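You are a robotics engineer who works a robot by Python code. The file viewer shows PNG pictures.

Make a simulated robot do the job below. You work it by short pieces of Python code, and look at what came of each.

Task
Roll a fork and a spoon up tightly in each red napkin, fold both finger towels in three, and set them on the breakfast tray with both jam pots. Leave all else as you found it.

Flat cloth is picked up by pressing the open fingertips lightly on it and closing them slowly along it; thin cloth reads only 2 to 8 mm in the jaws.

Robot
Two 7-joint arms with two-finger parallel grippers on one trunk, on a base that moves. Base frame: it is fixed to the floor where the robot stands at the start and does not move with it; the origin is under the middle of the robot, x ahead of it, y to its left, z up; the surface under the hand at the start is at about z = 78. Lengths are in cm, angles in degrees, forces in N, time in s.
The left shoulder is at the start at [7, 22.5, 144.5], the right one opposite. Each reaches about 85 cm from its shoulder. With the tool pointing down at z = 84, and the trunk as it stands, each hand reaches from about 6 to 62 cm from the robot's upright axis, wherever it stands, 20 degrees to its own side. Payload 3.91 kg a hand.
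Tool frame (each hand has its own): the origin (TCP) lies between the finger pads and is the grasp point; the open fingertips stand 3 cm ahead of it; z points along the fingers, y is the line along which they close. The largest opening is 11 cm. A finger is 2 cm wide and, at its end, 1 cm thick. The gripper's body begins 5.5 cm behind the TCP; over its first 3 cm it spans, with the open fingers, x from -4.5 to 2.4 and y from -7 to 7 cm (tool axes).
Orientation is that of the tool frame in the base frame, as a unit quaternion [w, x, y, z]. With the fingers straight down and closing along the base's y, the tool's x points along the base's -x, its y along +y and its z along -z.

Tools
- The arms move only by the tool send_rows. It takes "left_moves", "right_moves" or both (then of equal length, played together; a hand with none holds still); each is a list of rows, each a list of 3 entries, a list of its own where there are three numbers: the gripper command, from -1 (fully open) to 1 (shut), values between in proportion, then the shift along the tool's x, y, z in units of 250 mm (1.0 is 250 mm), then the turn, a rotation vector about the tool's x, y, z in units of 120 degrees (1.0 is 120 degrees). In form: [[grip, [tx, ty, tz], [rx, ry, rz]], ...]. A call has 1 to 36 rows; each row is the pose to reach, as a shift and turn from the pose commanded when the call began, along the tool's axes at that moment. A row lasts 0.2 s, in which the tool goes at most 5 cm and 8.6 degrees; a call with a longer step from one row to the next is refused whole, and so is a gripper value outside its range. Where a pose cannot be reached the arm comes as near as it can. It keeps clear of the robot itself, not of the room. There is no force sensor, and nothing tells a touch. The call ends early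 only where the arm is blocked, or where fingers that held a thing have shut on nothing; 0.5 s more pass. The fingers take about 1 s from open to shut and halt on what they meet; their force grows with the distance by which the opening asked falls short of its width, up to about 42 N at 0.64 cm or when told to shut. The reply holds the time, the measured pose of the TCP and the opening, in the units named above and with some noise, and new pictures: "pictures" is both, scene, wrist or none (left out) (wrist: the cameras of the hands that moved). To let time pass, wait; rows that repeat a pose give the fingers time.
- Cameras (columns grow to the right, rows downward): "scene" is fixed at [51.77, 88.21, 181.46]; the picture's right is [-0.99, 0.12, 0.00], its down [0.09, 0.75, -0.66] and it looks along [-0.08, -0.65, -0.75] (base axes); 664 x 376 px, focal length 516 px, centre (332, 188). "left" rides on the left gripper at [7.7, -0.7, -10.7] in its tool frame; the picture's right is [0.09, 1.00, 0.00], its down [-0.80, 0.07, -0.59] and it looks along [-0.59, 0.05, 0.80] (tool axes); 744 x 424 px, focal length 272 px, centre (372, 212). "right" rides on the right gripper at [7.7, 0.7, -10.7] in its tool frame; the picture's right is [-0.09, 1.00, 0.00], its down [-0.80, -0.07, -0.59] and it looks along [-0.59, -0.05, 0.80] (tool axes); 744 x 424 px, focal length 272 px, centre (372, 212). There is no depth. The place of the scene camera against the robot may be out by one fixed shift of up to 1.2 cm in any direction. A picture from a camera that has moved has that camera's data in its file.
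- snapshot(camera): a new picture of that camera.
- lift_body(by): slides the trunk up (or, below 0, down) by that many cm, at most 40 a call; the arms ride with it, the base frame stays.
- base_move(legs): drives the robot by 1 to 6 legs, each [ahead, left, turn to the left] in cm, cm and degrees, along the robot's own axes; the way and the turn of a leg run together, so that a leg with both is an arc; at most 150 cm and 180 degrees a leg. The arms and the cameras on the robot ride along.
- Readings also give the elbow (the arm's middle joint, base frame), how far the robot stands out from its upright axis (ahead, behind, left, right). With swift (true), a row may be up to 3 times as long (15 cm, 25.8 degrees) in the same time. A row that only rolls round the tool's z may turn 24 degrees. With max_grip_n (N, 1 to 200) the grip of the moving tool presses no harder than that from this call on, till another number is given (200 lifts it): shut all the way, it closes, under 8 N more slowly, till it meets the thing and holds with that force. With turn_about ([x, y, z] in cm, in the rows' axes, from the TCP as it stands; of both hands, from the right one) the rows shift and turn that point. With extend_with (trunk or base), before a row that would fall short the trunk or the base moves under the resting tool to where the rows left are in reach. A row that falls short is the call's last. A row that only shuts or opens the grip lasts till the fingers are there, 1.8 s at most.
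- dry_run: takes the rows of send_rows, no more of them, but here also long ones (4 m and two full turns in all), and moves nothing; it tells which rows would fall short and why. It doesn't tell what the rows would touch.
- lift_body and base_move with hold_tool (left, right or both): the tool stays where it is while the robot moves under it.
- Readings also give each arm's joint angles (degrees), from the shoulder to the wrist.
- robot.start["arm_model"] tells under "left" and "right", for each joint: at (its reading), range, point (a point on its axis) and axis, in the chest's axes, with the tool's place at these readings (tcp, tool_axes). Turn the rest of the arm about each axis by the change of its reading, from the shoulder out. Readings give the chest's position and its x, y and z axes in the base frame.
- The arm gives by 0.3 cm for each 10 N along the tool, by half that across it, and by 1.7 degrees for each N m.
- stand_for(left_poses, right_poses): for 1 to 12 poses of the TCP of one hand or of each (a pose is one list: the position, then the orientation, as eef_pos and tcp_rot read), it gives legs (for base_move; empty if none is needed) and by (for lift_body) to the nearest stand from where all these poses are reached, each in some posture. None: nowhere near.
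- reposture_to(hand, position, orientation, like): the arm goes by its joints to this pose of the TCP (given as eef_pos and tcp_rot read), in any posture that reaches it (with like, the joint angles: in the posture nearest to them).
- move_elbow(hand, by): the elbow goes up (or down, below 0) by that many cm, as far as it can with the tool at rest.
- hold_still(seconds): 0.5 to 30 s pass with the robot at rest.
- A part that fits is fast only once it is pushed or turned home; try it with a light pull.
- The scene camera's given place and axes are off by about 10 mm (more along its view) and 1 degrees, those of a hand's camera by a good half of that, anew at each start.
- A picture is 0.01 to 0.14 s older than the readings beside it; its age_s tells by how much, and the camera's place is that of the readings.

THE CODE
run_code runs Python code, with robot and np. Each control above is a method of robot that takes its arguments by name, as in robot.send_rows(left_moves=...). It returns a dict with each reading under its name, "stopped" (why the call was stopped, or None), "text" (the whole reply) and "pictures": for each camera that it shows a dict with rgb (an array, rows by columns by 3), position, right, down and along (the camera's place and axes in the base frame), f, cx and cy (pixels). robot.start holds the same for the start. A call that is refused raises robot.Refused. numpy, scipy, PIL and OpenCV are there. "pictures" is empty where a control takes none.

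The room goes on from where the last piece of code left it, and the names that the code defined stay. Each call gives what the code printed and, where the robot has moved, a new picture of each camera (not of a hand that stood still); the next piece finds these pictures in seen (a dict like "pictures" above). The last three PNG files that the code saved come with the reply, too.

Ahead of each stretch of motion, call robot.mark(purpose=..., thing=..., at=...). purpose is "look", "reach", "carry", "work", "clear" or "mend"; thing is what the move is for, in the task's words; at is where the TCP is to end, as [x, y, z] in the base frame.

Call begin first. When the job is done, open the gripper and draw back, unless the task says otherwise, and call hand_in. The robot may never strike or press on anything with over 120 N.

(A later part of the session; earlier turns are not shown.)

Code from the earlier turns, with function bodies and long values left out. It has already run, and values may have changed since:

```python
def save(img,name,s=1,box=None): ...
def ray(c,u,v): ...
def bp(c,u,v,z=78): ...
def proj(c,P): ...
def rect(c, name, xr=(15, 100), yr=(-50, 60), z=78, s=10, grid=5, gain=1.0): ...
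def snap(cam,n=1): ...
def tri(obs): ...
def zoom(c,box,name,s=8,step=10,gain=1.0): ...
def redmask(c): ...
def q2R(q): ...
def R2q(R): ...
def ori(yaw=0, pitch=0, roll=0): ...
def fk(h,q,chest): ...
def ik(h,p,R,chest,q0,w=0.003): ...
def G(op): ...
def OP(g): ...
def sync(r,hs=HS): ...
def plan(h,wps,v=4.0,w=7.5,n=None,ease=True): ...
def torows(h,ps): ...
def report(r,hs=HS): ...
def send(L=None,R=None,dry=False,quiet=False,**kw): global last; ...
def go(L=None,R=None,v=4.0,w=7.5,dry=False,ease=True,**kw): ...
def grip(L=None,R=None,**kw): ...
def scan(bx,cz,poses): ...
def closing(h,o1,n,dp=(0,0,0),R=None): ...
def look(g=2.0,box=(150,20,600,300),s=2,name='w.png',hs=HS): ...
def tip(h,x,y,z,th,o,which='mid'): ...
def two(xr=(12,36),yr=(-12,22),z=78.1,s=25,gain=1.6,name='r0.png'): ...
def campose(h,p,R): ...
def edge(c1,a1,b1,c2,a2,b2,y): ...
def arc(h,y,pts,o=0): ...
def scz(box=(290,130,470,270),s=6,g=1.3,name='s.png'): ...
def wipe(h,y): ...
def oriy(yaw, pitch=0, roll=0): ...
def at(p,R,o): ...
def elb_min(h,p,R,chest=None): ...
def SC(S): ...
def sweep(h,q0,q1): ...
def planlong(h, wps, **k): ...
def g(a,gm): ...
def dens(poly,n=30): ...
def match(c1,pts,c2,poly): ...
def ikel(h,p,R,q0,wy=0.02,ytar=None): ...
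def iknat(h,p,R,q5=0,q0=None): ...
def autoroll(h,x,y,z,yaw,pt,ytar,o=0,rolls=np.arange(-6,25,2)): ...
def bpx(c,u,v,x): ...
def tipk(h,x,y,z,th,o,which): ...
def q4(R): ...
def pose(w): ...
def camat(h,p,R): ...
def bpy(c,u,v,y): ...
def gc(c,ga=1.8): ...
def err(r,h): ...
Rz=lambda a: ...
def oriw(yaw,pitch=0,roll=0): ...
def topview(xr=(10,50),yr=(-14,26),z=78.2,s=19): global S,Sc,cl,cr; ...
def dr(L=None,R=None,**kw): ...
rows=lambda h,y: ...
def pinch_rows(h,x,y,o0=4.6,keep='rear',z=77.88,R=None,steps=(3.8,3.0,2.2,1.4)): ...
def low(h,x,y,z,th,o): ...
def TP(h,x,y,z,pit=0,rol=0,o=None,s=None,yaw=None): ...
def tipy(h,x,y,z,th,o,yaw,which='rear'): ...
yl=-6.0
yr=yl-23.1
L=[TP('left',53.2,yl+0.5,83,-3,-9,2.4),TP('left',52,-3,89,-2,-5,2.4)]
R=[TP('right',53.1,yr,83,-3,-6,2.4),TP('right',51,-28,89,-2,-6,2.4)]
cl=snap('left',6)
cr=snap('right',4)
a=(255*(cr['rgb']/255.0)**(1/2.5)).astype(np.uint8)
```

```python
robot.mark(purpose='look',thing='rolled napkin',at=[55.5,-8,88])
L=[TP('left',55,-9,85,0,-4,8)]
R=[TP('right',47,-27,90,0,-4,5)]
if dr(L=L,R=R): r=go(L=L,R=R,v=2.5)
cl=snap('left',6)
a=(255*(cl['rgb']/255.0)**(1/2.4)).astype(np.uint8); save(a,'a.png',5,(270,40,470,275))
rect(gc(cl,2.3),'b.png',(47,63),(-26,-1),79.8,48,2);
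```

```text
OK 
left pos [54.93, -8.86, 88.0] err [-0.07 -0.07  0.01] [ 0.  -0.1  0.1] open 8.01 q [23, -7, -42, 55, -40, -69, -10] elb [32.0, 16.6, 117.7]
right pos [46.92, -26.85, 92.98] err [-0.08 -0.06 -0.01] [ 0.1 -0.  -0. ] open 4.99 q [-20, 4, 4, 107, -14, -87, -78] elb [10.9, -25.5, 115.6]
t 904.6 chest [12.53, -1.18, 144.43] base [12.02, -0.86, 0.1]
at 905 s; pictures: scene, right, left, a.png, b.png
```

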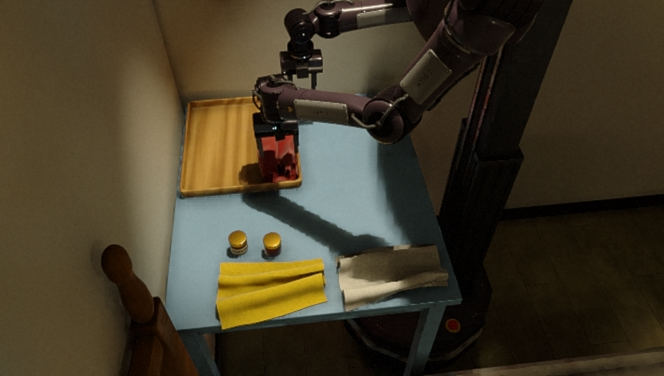

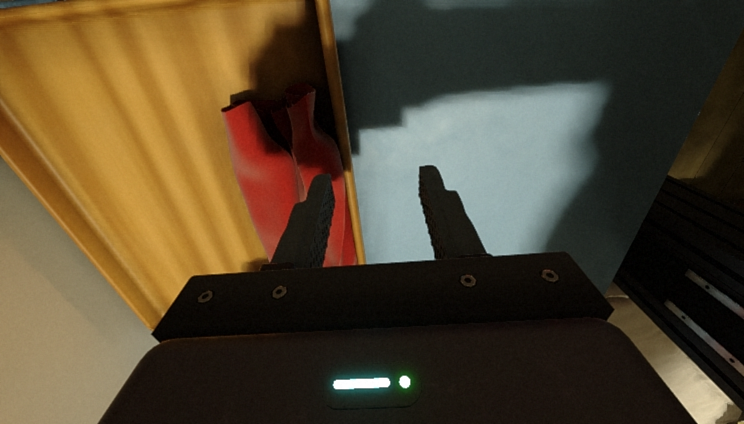

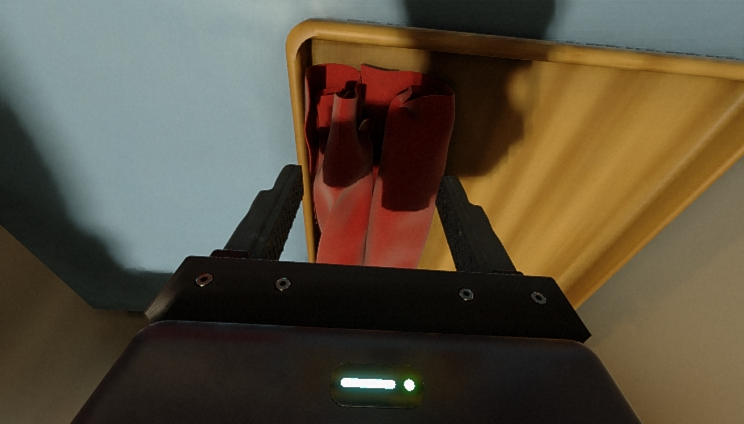

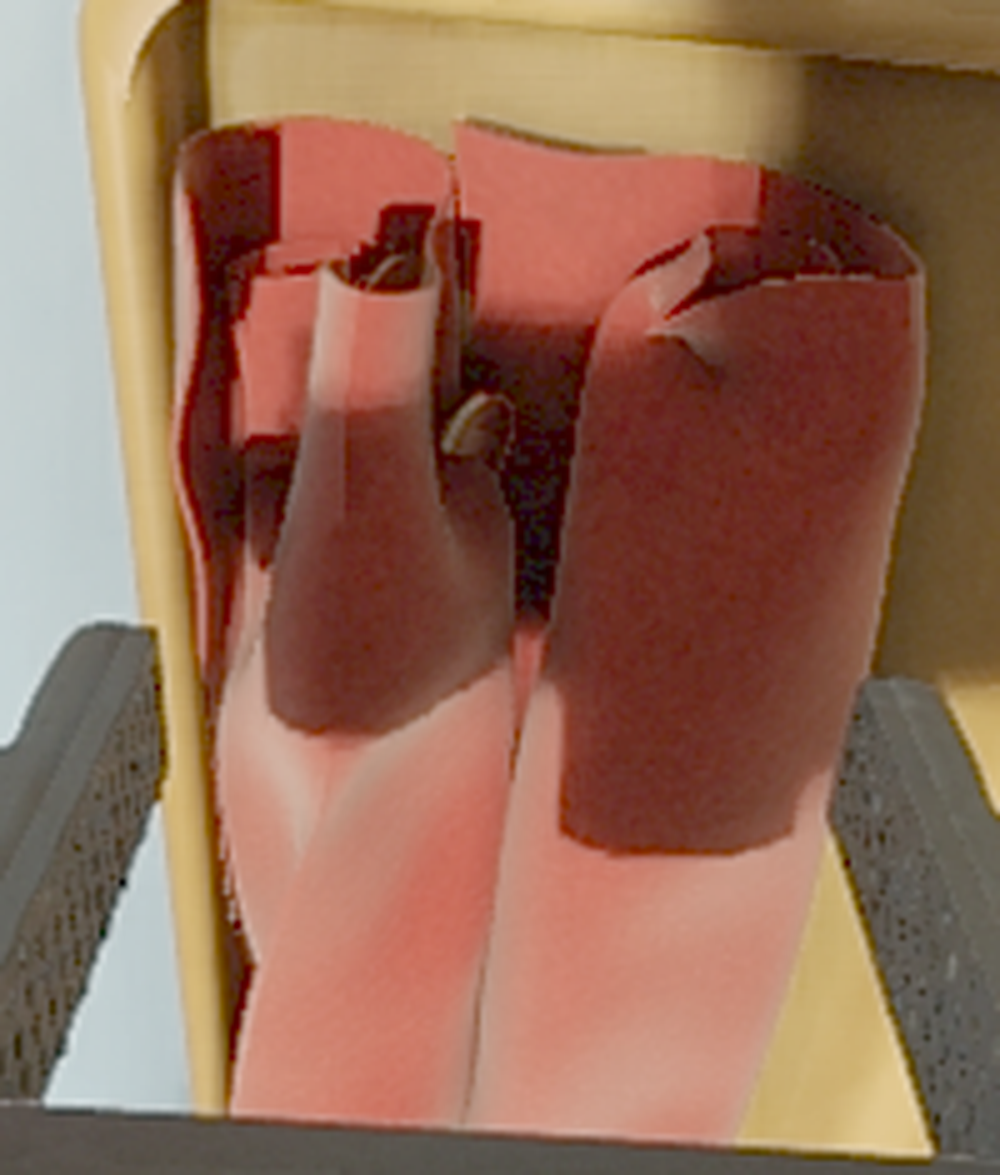

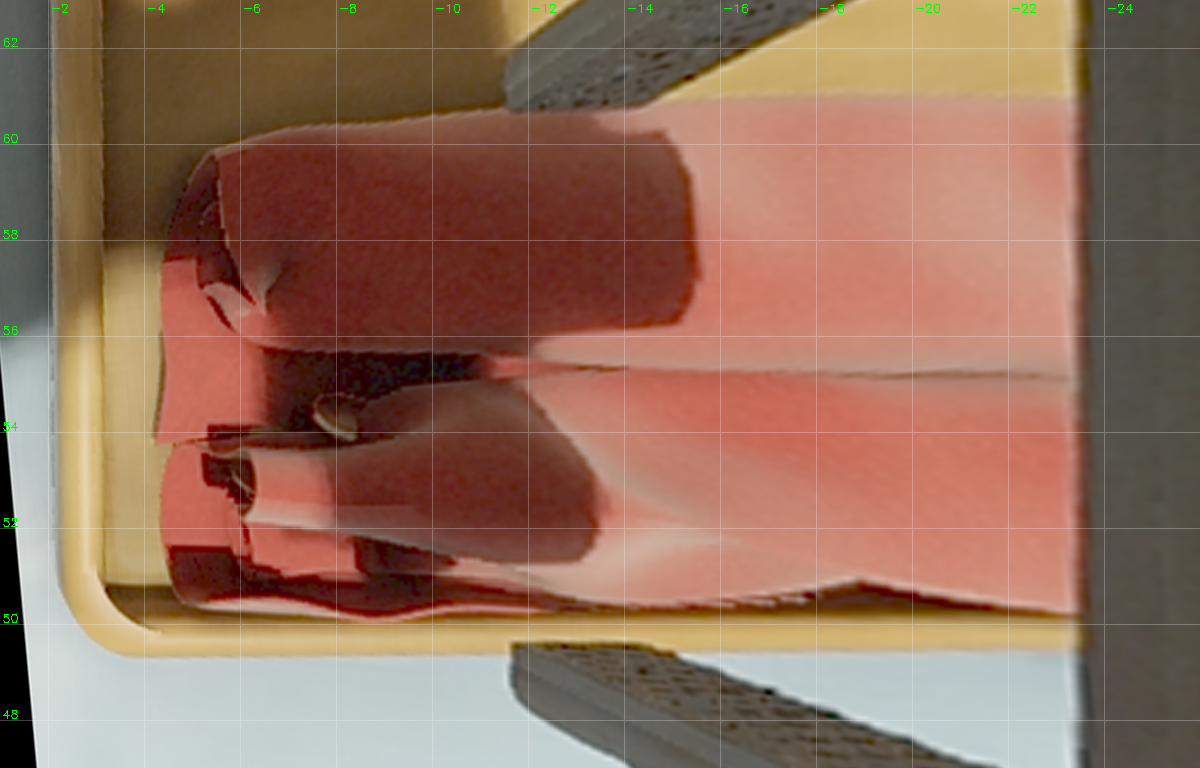

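```python
S=snap('scene',10); Sc=SC(S)
a=(255*(S['rgb']/255.0)**(1/1.3)).astype(np.uint8); save(a,'a.png',6,(205,235,465,340))
rect(gc(Sc,1.3),'b.png',(14,76),(14,40),78.8,22,2);
```

```text
at 905 s; pictures: a.png, b.png
```

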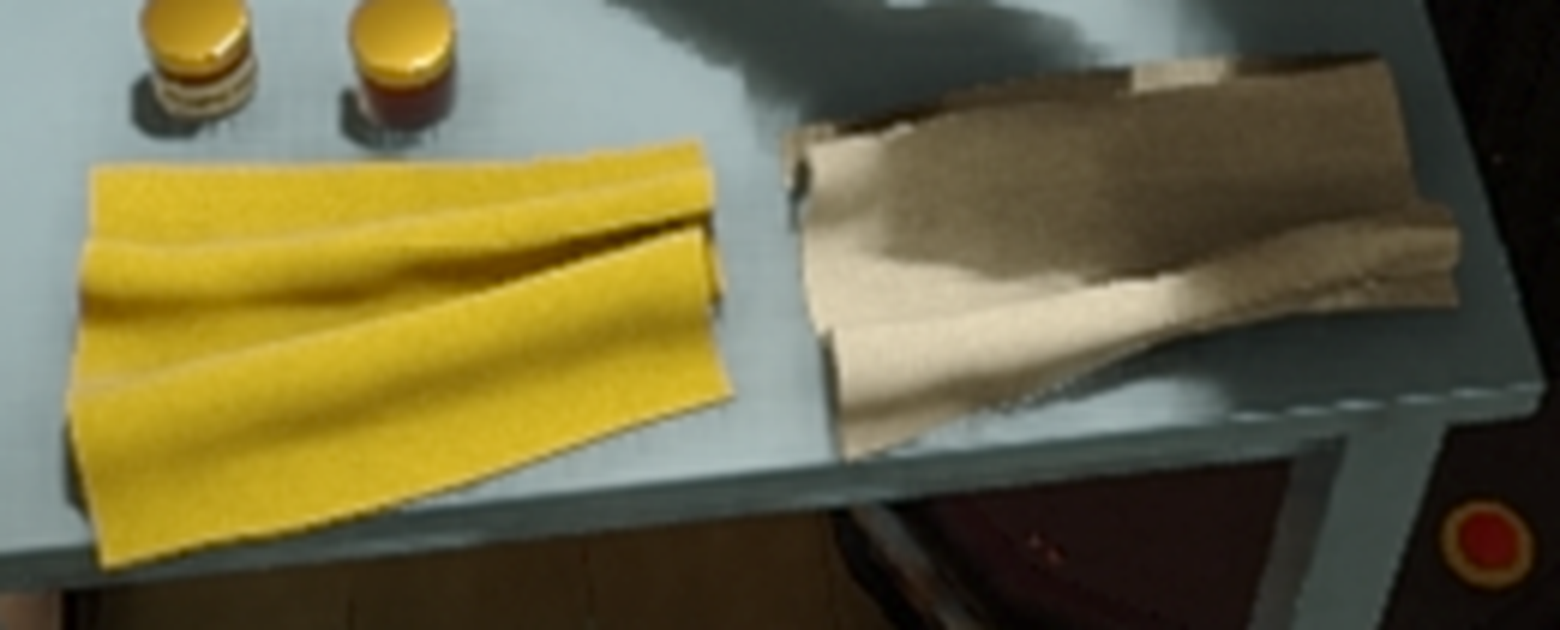

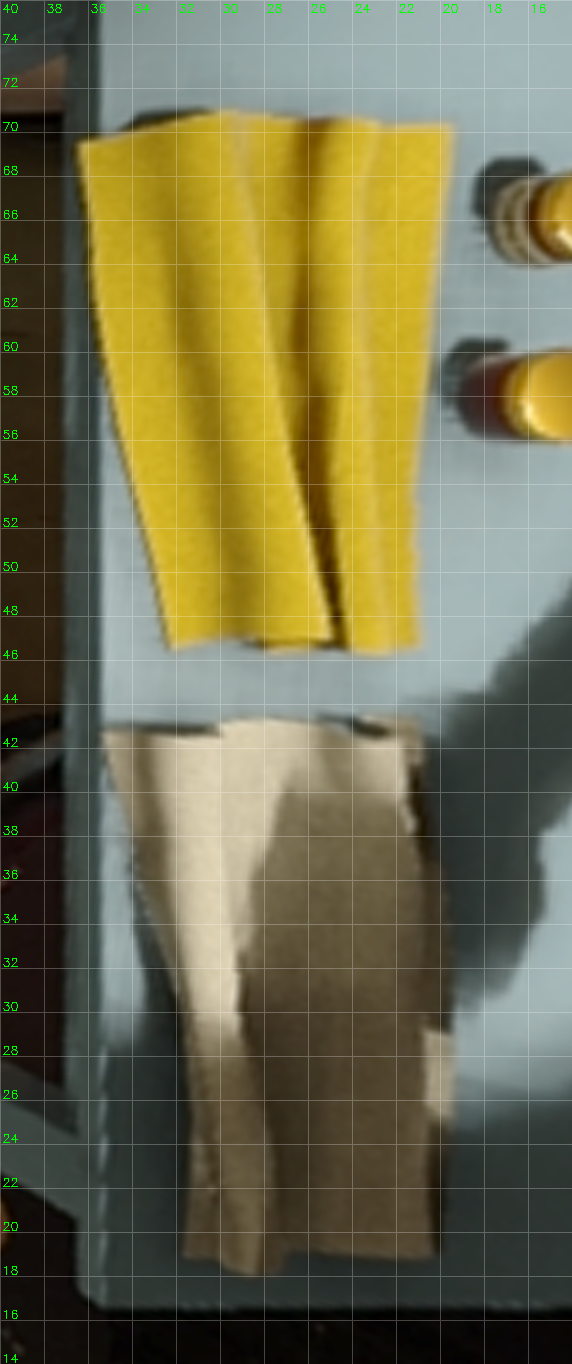

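```python
robot.mark(purpose='reach',thing='finger towel',at=[31.5,20,89])
L=[TP('left',52,-2,88,0,-2,9),TP('left',45.8,10,86.5,0,0,10.6)]
R=[TP('right',45.8,-19,88,0,0,10.6)]
if dr(L=L,R=R):
    r=go(L=L,R=R,v=4,quiet=True)
    r=robot.base_move(legs=[[-10.2,2.1,0],[-4.1,7.0,0]]); last=r
    r=robot.hold_still(seconds=0.5); last=r; sync(r)
    print(r['stopped'],r['robot x, y, heading'],r['left_eef_pos'],r['right_eef_pos'],r['left_joint angles'])
topview((14,48),(6,40),78.4,22)
look(1.6,(60,0,744,300),1.8,hs=['left'])
```

```text
OK 
None [-2.3, 7.75, -0.1] [31.49, 19.15, 89.55] [31.51, -9.82, 91.05] [-4.6, 13.9, -22.6, 93.8, -60.5, -77.4, -5.8]
at 910 s; pictures: scene, right, left, r.png, s.png, w.png
```

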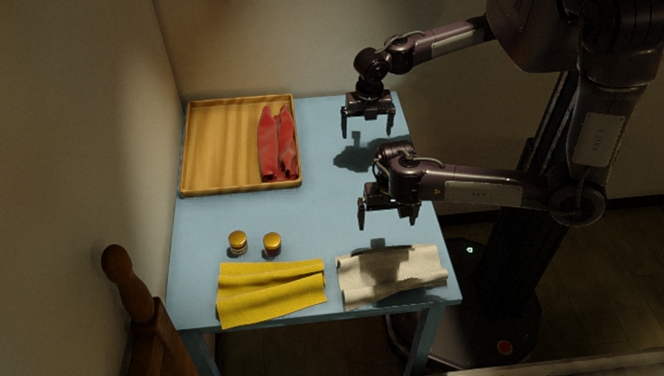

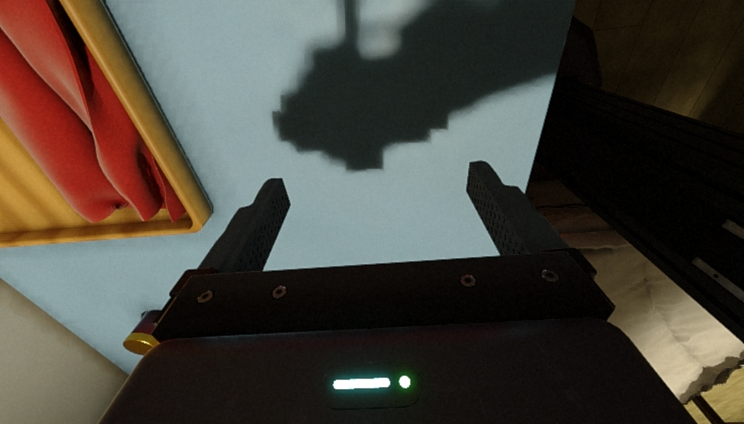

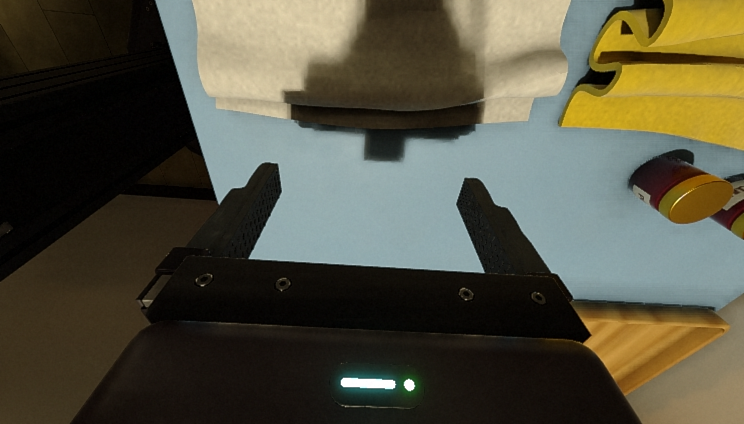

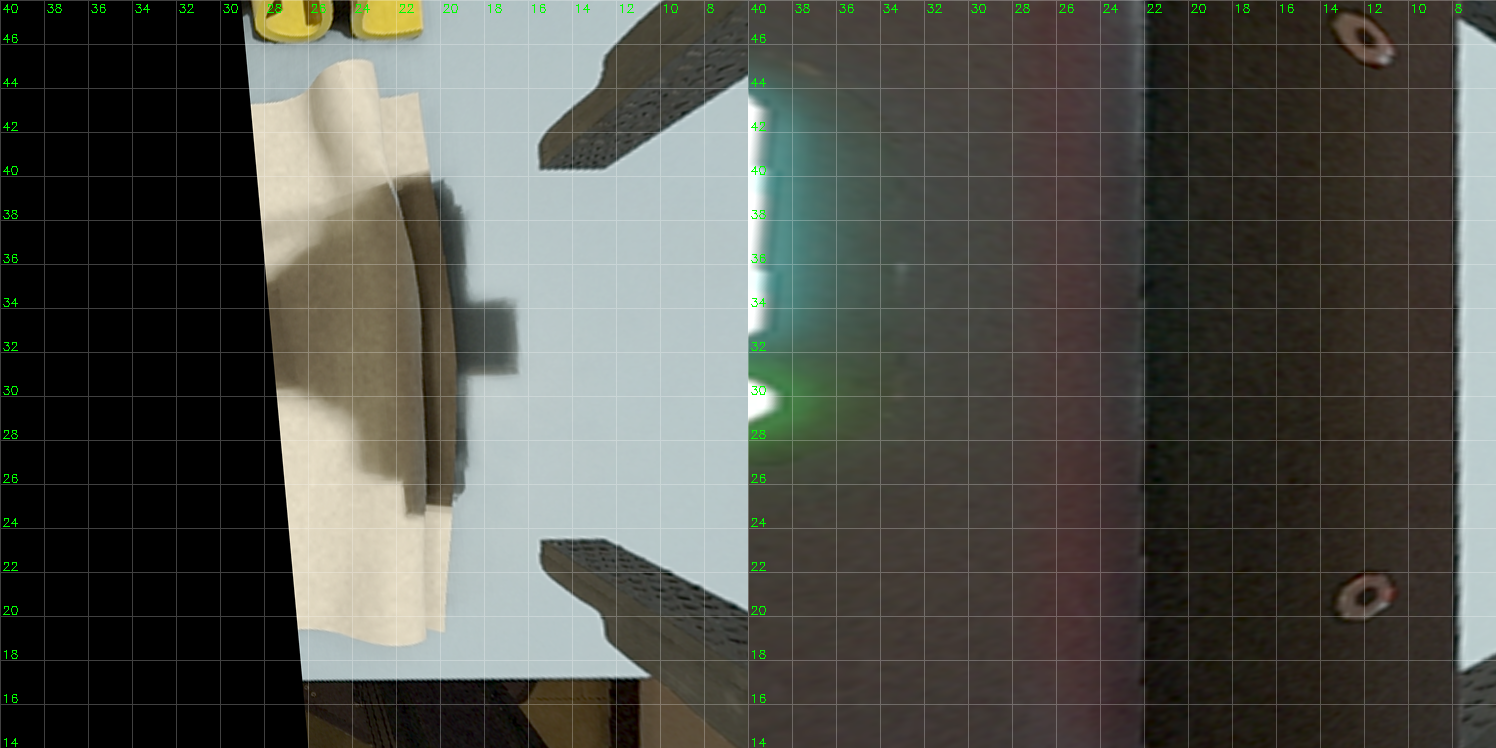

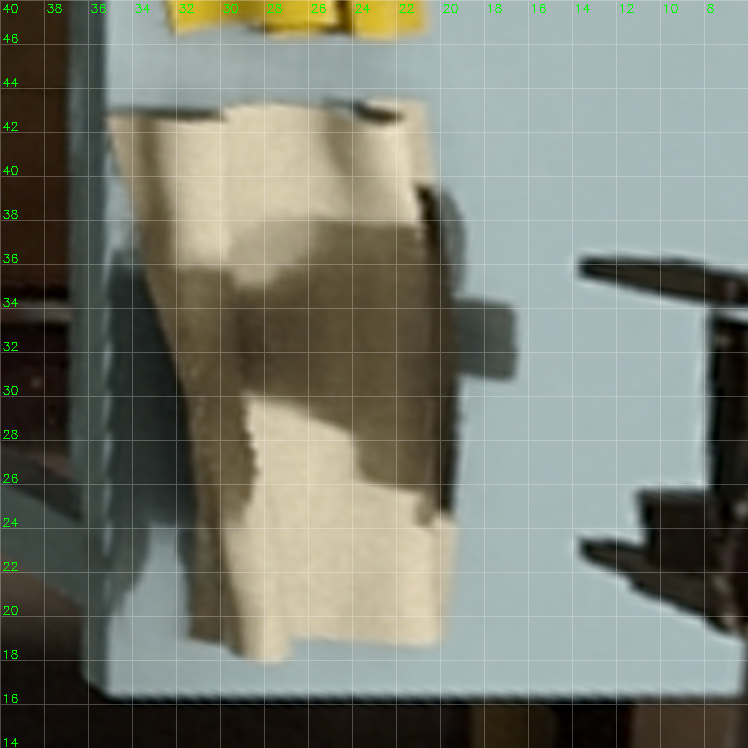

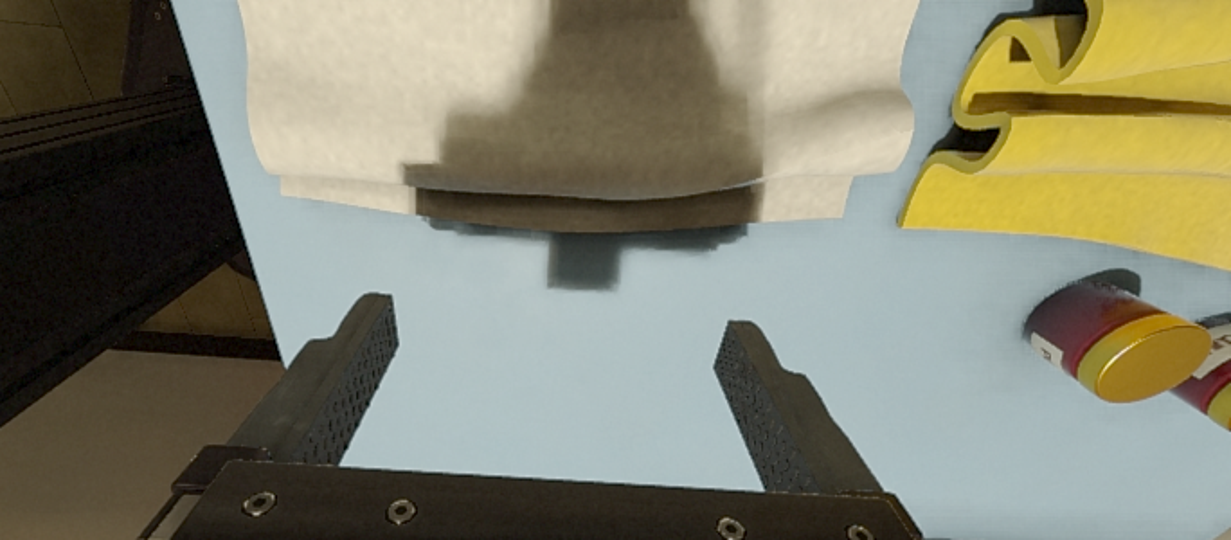

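```python
L=[TP('left',31.3,19.6,82,0,0,10.6),TP('left',31.3,20.15,78.25,0,0,10.6,s=1.2)]
if dr(L=L): r=go(L=L,v=2.5)
e=err(r,'left'); print(e)
robot.mark(purpose='work',thing='finger towel',at=[31.3,12,81.3])
if e[2]>0.06:
    r=go(L=[TP('left',31.3,12,78.25,0,0,10.6)],v=1.5)
c=scz((310,170,480,320),5.5,1.3)
```

```text
OK 
left pos [31.37, 20.14, 81.36] err [ 0.07 -0.01  0.11] [ 0.1 -0.1 -0.2] open 10.71 q [3, 21, -40, 79, -40, -61, -12] elb [7.9, 40.3, 116.2]
t 912.2 chest [-1.81, 8.1, 144.43] base [-2.3, 7.75, -0.1]
[ 0.07 -0.01  0.11]
left pos [31.4, 12.07, 81.35] err [0.1  0.07 0.1 ] [ 0.2 -0.1 -0.2] open 10.51 q [7, 12, -47, 73, -34, -66, -12] elb [10.0, 35.6, 115.2]
t 913.9 chest [-1.8, 8.07, 144.43] base [-2.31, 7.75, -0.0]
at 914 s; pictures: scene, left, s.png
```

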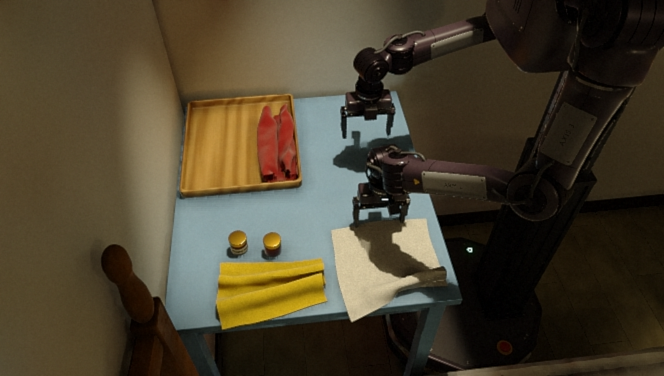

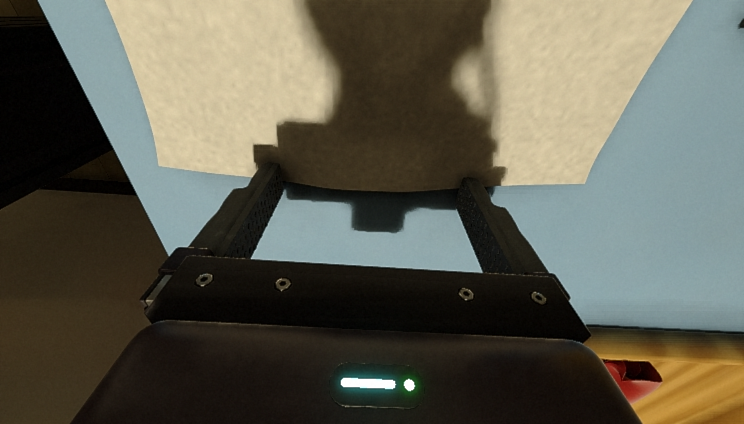

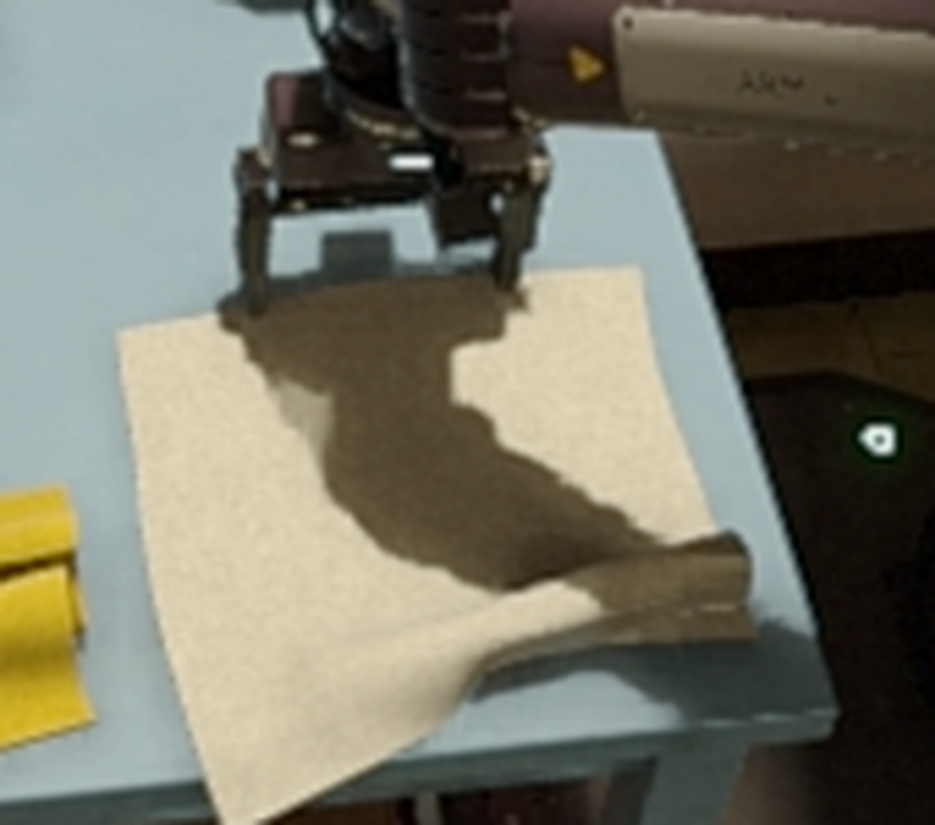

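```python
L=[TP('left',30.6,4,78.25,0,0,10.6),TP('left',29.8,-5,78.25,0,0,10.6)]
R=[TP('right',33,-22,90,0,0,10.6)]
ok=dr(L=L,R=R,v=1.8)
if not ok:
    L=[TP('left',30.6,4,78.28,0,-3,10.6),TP('left',29.8,-5,78.38,0,-9,10.6)]; ok=dr(L=L,R=R,v=1.8)
if ok:
    robot.mark(purpose='work',thing='finger towel',at=[29.8,-5,81.3])
    r=go(L=L,R=R,v=1.8); print(r['right_elbow'])
c=scz((310,130,480,300),5.5,1.3)
topview((12,48),(-12,30),78.4,18)
```

```text
left hand would fall short: row 9, 10, 11 (row 9: the arm would meet the robot's body; short by 0.7 cm and 0.0 degrees; the last pose is in reach with the trunk moved by -30.0 cm; with extend_with the robot looks for a place from which the rows are in reach) || 
OK 
left pos [29.87, -4.57, 81.45] err [ 0.07 -0.04  0.11] [ 0.2 -0.   0. ] open 10.51 q [13, -6, -57, 55, -24, -58, -12] elb [12.8, 25.6, 115.9]
right pos [33.01, -22.09, 92.9] err [ 0.01 -0.09 -0.1 ] [-0.2  0.  -0.2] open 10.64 q [-16, -5, 20, 105, -22, -88, -88] elb [-1.4, -12.5, 115.1]
t 916.9 chest [-1.78, 8.0, 144.43] base [-2.31, 7.75, -0.1]
[-1.4, -12.5, 115.1]
at 917 s; pictures: scene, right, left, r.png, s.png
```

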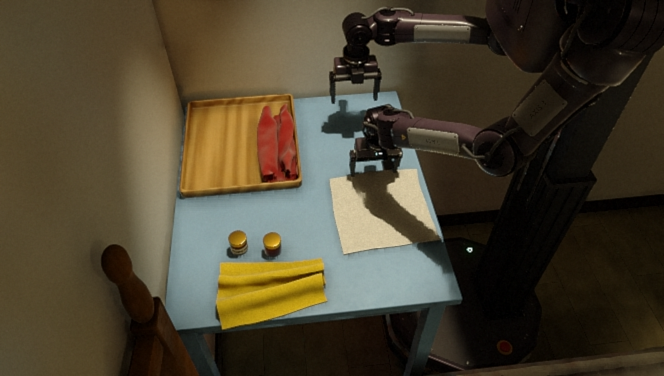

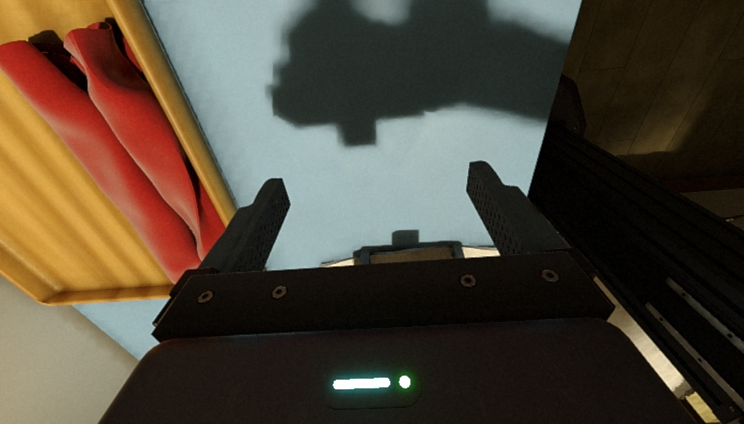

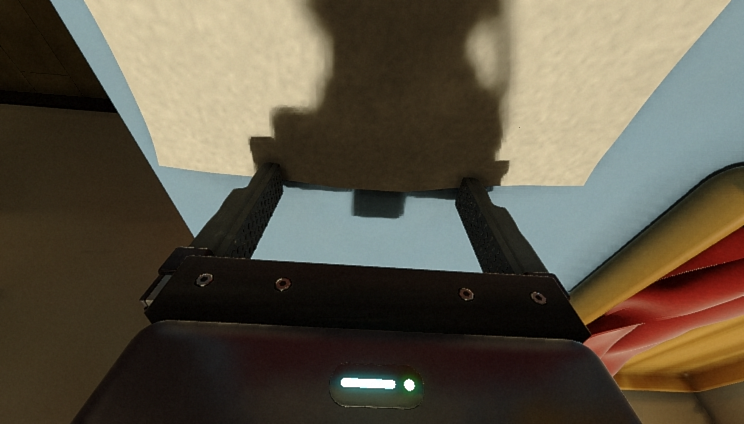

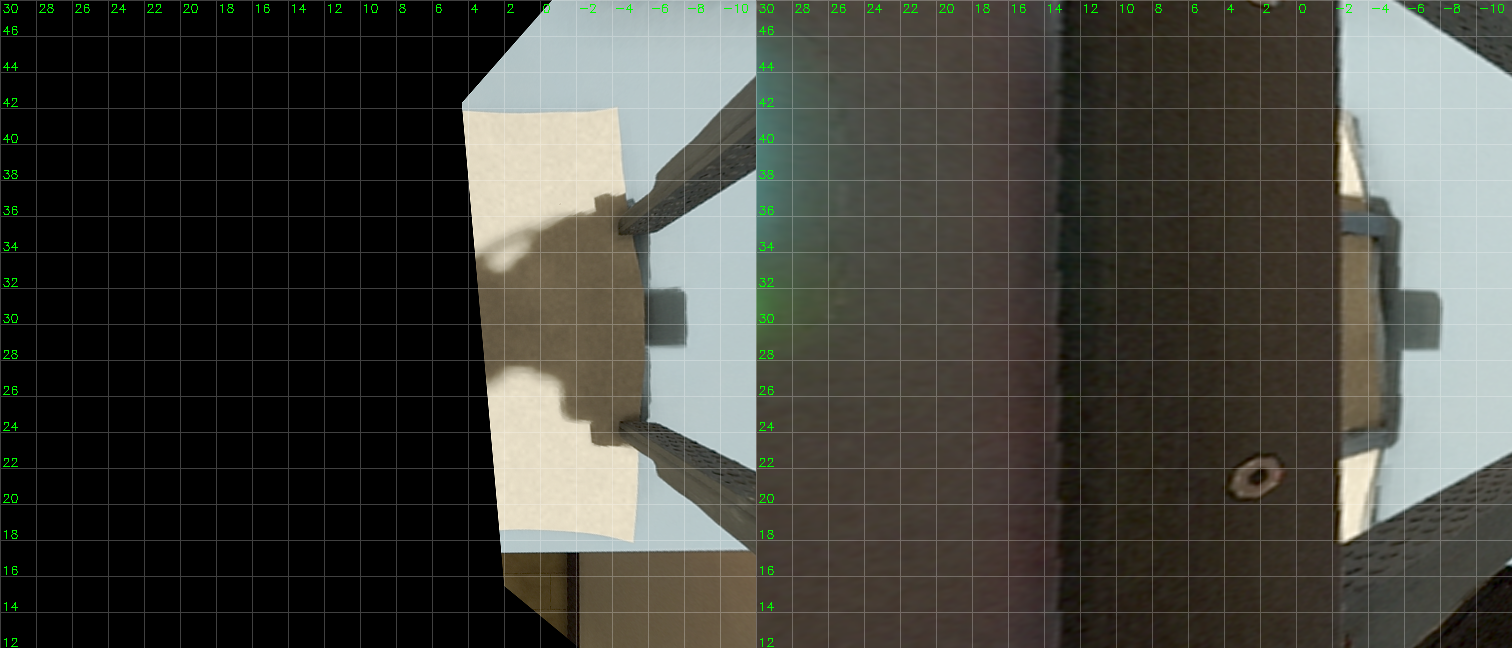

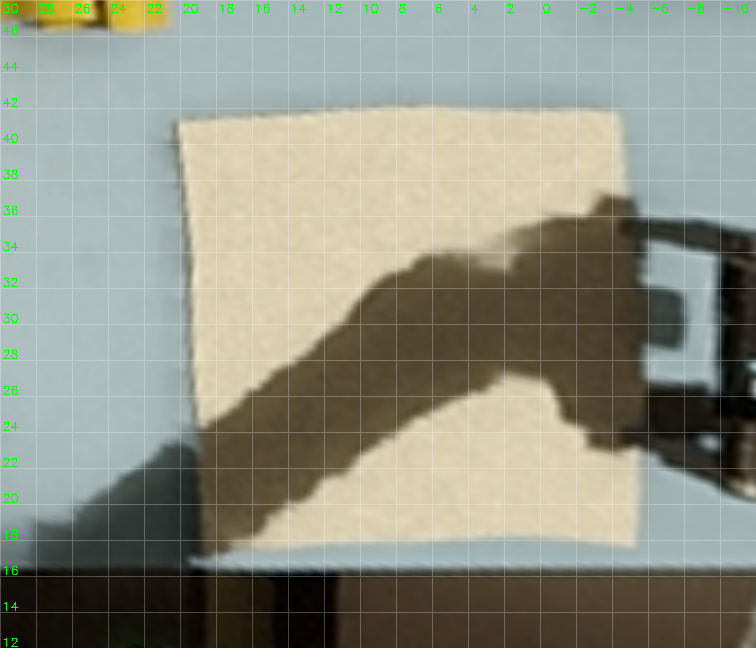

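```python
robot.mark(purpose='work',thing='finger towel',at=[25.7,-4.5,81.4])
L=[TP('left',25.75,-4.9,78.36,0,-9,10.6,yaw=-91.8)]
if dr(L=L,v=1.3): r=go(L=L,v=1.3)
robot.mark(purpose='reach',thing='finger towel',at=[13,16.3,84])
L=[TP('left',25.6,-4.3,81,0,-9,10.6),TP('left',24,8,85,-12,-3,7),tipy('left',17,15.6,82.5,-30,5.4,-84),tipy('left',13.2,15.8,80,-40,5.4,-80)]
R=[TP('right',30,-17,88,-5,0,8),TP('right',23,-8,86,-20,0,6),tip('right',16.5,-3,82.5,-33,5.6,'rear'),tip('right',13.2,-2.2,80,-40,5.6,'rear')]
print([round(elb_min('right',w[0],w[1]),1) for w in R])
if dr(L=L,R=R,v=3): r=go(L=L,R=R,v=3)
print(r['right_elbow'])
topview((10,44),(-10,26),78.3,20)
look(1.6,(200,20,600,300),2.0)
```

```text
OK 
left pos [25.89, -4.55, 81.47] err [ 0.14 -0.12  0.15] [ 0.2 -0.   0.2] open 10.51 q [10, -3, -61, 62, -22, -59, -11] elb [10.8, 27.3, 115.1]
t 918.4 chest [-1.76, 7.95, 144.43] base [-2.3, 7.75, -0.1]
[np.float64(-40.2), np.float64(-36.9), np.float64(-32.6), np.float64(-30.2)]
OK 
left pos [13.3, 16.28, 83.98] err [-0.01  0.01 -0.03] [ 0. -0.  0.] open 6.61 q [9, 22, -124, 82, 82, -53, -29] elb [8.4, 40.2, 116.1]
right pos [13.43, -2.24, 84.13] err [ 0.01 -0.04  0.03] [-0. -0.  0.] open 6.44 q [-46, 15, -42, 93, 41, -6, -77] elb [-15.2, -20.7, 123.0]
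t 921.6 chest [-1.95, 8.1, 144.41] base [-2.3, 7.76, -0.1]
[-15.2, -20.7, 123.0]
at 922 s; pictures: scene, right, left, r.png, s.png, w.png
```

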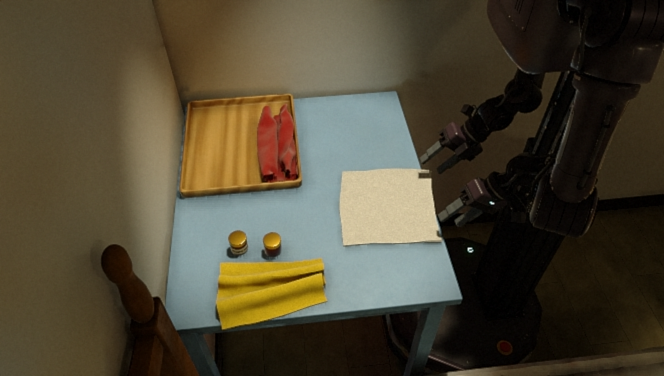

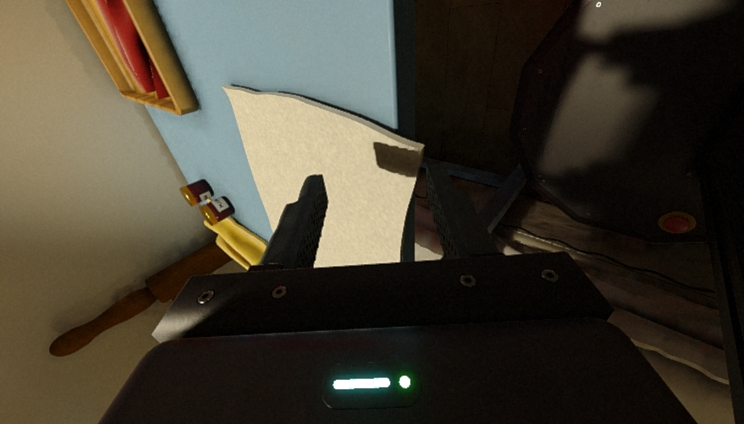

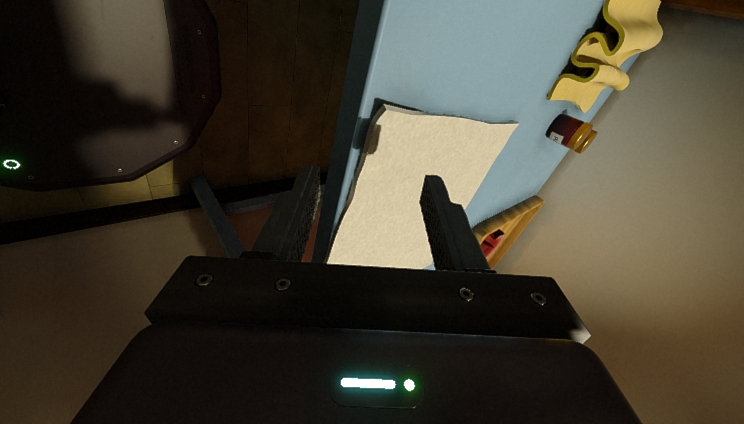

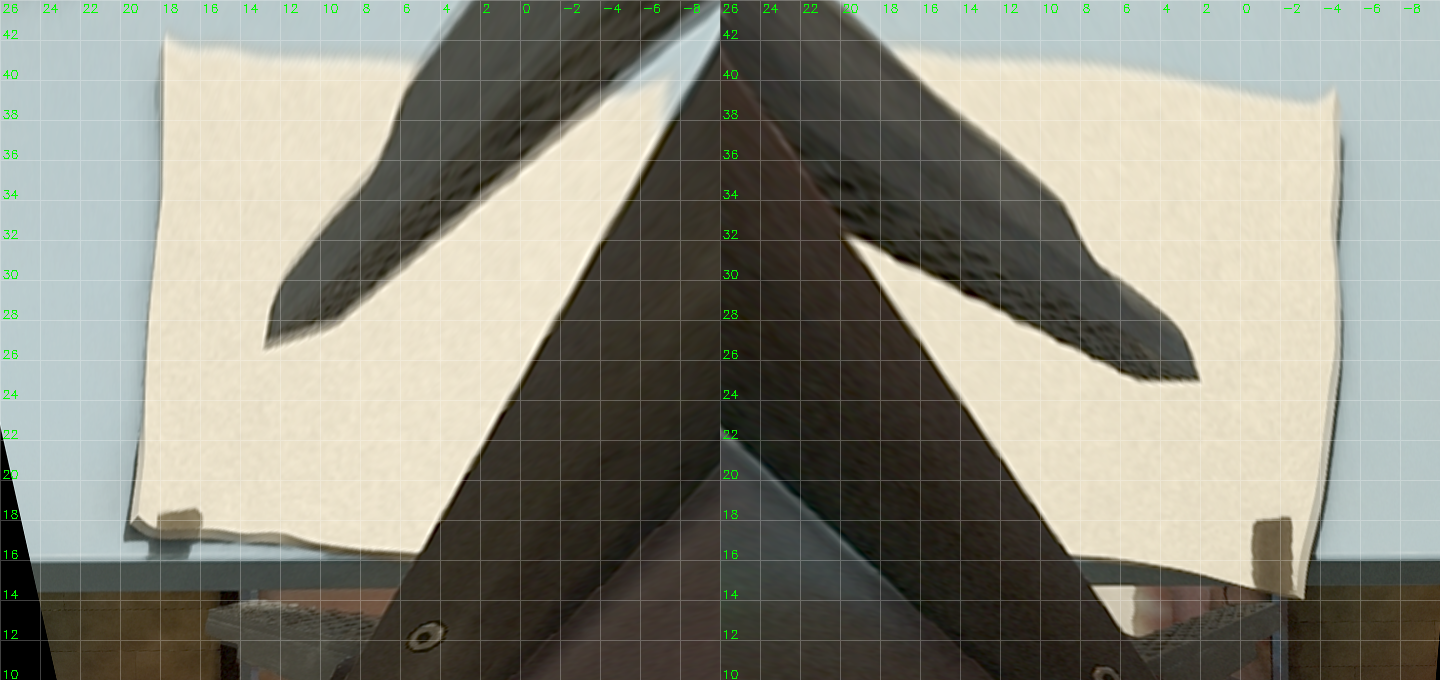

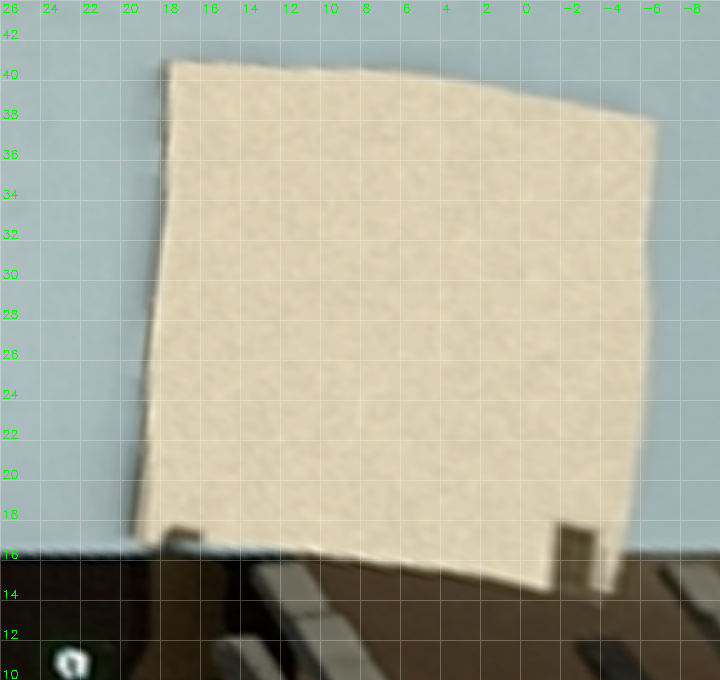

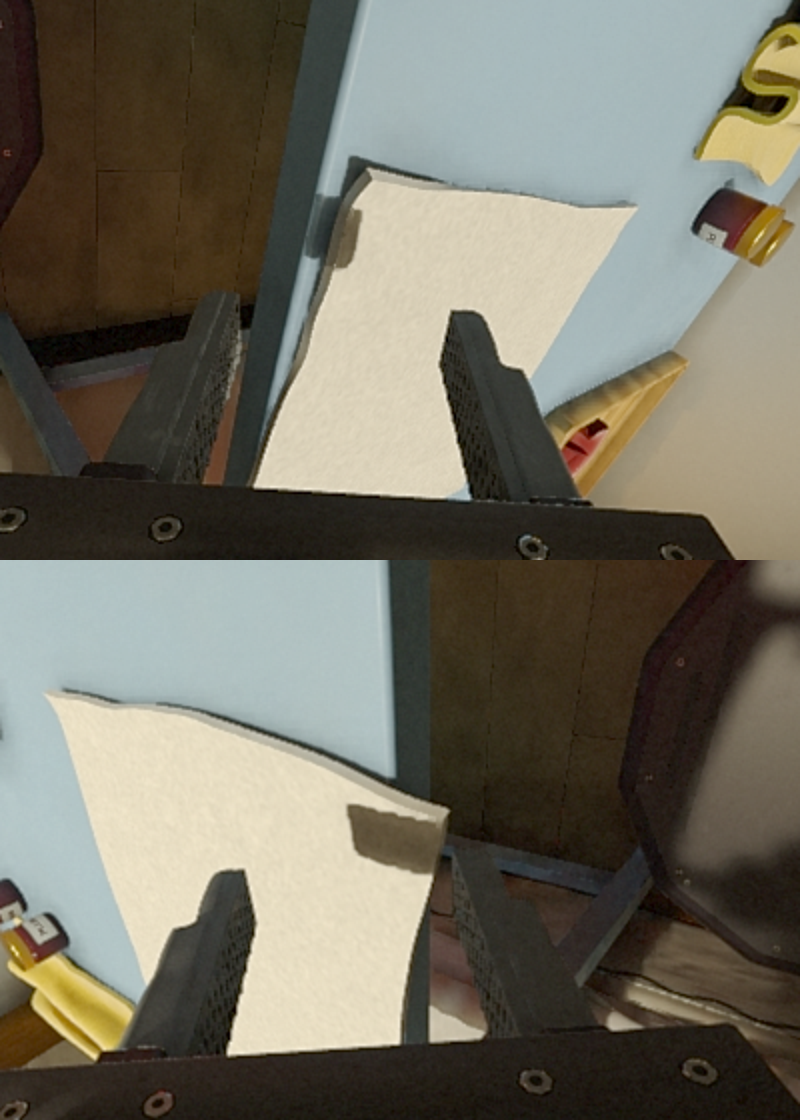

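```python
def lowy(h,x,y,z,th,o,yaw):
    R=ori(yaw,th); n=R.apply([0,1,0]); n=n*np.sign(n[0])
    p=np.array([x,y,z])+(o/2+1)*n
    return (p-3*R.apply([0,0,1]),R,o)
robot.mark(purpose='work',thing='finger towel',at=[19,16.3,82.6])
L=[lowy('left',20.3,16,80.3,-36,5.4,-88),lowy('left',21.2,16,78.2,-36,5.4,-88)+(1.2,)]
R=[low('right',17.9,-2.0,80.3,-36,5.6),low('right',18.7,-2.0,78.2,-36,5.6)+(1.2,)]
if dr(L=L,R=R,v=2.5):
    r=go(L=L,R=R,v=2.5)
    L=[lowy('left',17.8,15.8,78.2,-36,5.4,-88)]; R=[low('right',18.0,-2.2,78.2,-36,5.6)]
    r=go(L=L,R=R,v=0.9)
    robot.mark(purpose='reach',thing='finger towel',at=[12.7,16.3,80])
    L=[lowy('left',17.3,15.8,79.6,-37,5.4,-86),tipy('left',13,15.8,80,-40,5.2,-80),tipy('left',12.1,15.8,78,-42,5,-80),tipy('left',12.6,15.8,76.2,-42,5,-80)]
    R=[low('right',17.5,-2.2,79.6,-37,5.6),tip('right',13,-2.2,80,-41,5.2,'rear'),tip('right',12.1,-2.2,78,-43,5,'rear'),tip('right',12.6,-2.2,76.2,-45,5,'rear')]
    if dr(L=L,R=R,v=2.2): r=go(L=L,R=R,v=2.2)
print(r['right_elbow'])
topview((10,44),(-10,26),78.3,20)
look(1.6,(200,20,600,300),2.0)
```

```text
OK 
left pos [22.42, 16.16, 82.92] err [-0.01  0.03  0.12] [-0.2 -0.2  0.3] open 5.36 q [13, 28, -108, 87, 55, -52, -29] elb [10.6, 43.2, 117.8]
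right pos [20.04, -1.99, 82.97] err [0.03 0.01 0.11] [-0.  -0.3  0. ] open 5.51 q [-38, 12, -38, 92, 35, -17, -78] elb [-11.9, -19.7, 120.2]
t 923.9 chest [-2.07, 8.15, 144.47] base [-2.31, 7.75, -0.0]
left pos [19.17, 15.91, 82.93] err [ 0.14 -0.02  0.13] [-0.4 -0.3  0.2] open 5.36 q [11, 27, -111, 86, 62, -52, -32] elb [9.4, 42.6, 117.2]
right pos [19.45, -2.14, 82.99] err [0.14 0.06 0.13] [ 0.1 -0.2  0. ] open 5.51 q [-39, 13, -39, 93, 36, -17, -78] elb [-12.3, -19.9, 120.4]
t 925.1 chest [-1.98, 8.13, 144.44] base [-2.3, 7.75, -0.1]
OK 
left pos [12.46, 16.21, 80.09] err [ 0.04 -0.02  0.01] [ 0.1  0.2 -0.1] open 5.11 q [0, 20, -112, 70, 73, -42, -25] elb [3.9, 39.0, 115.6]
right pos [12.26, -2.27, 80.02] err [ 0.01 -0.07 -0.07] [-0.1 -0.   0.1] open 4.93 q [-42, 10, -42, 78, 41, 6, -72] elb [-13.7, -18.5, 121.3]
t 927.8 chest [-2.08, 8.12, 144.45] base [-2.3, 7.75, -0.1]
[-13.7, -18.5, 121.3]
at 928 s; pictures: scene, right, left, r.png, s.png, w.png
```

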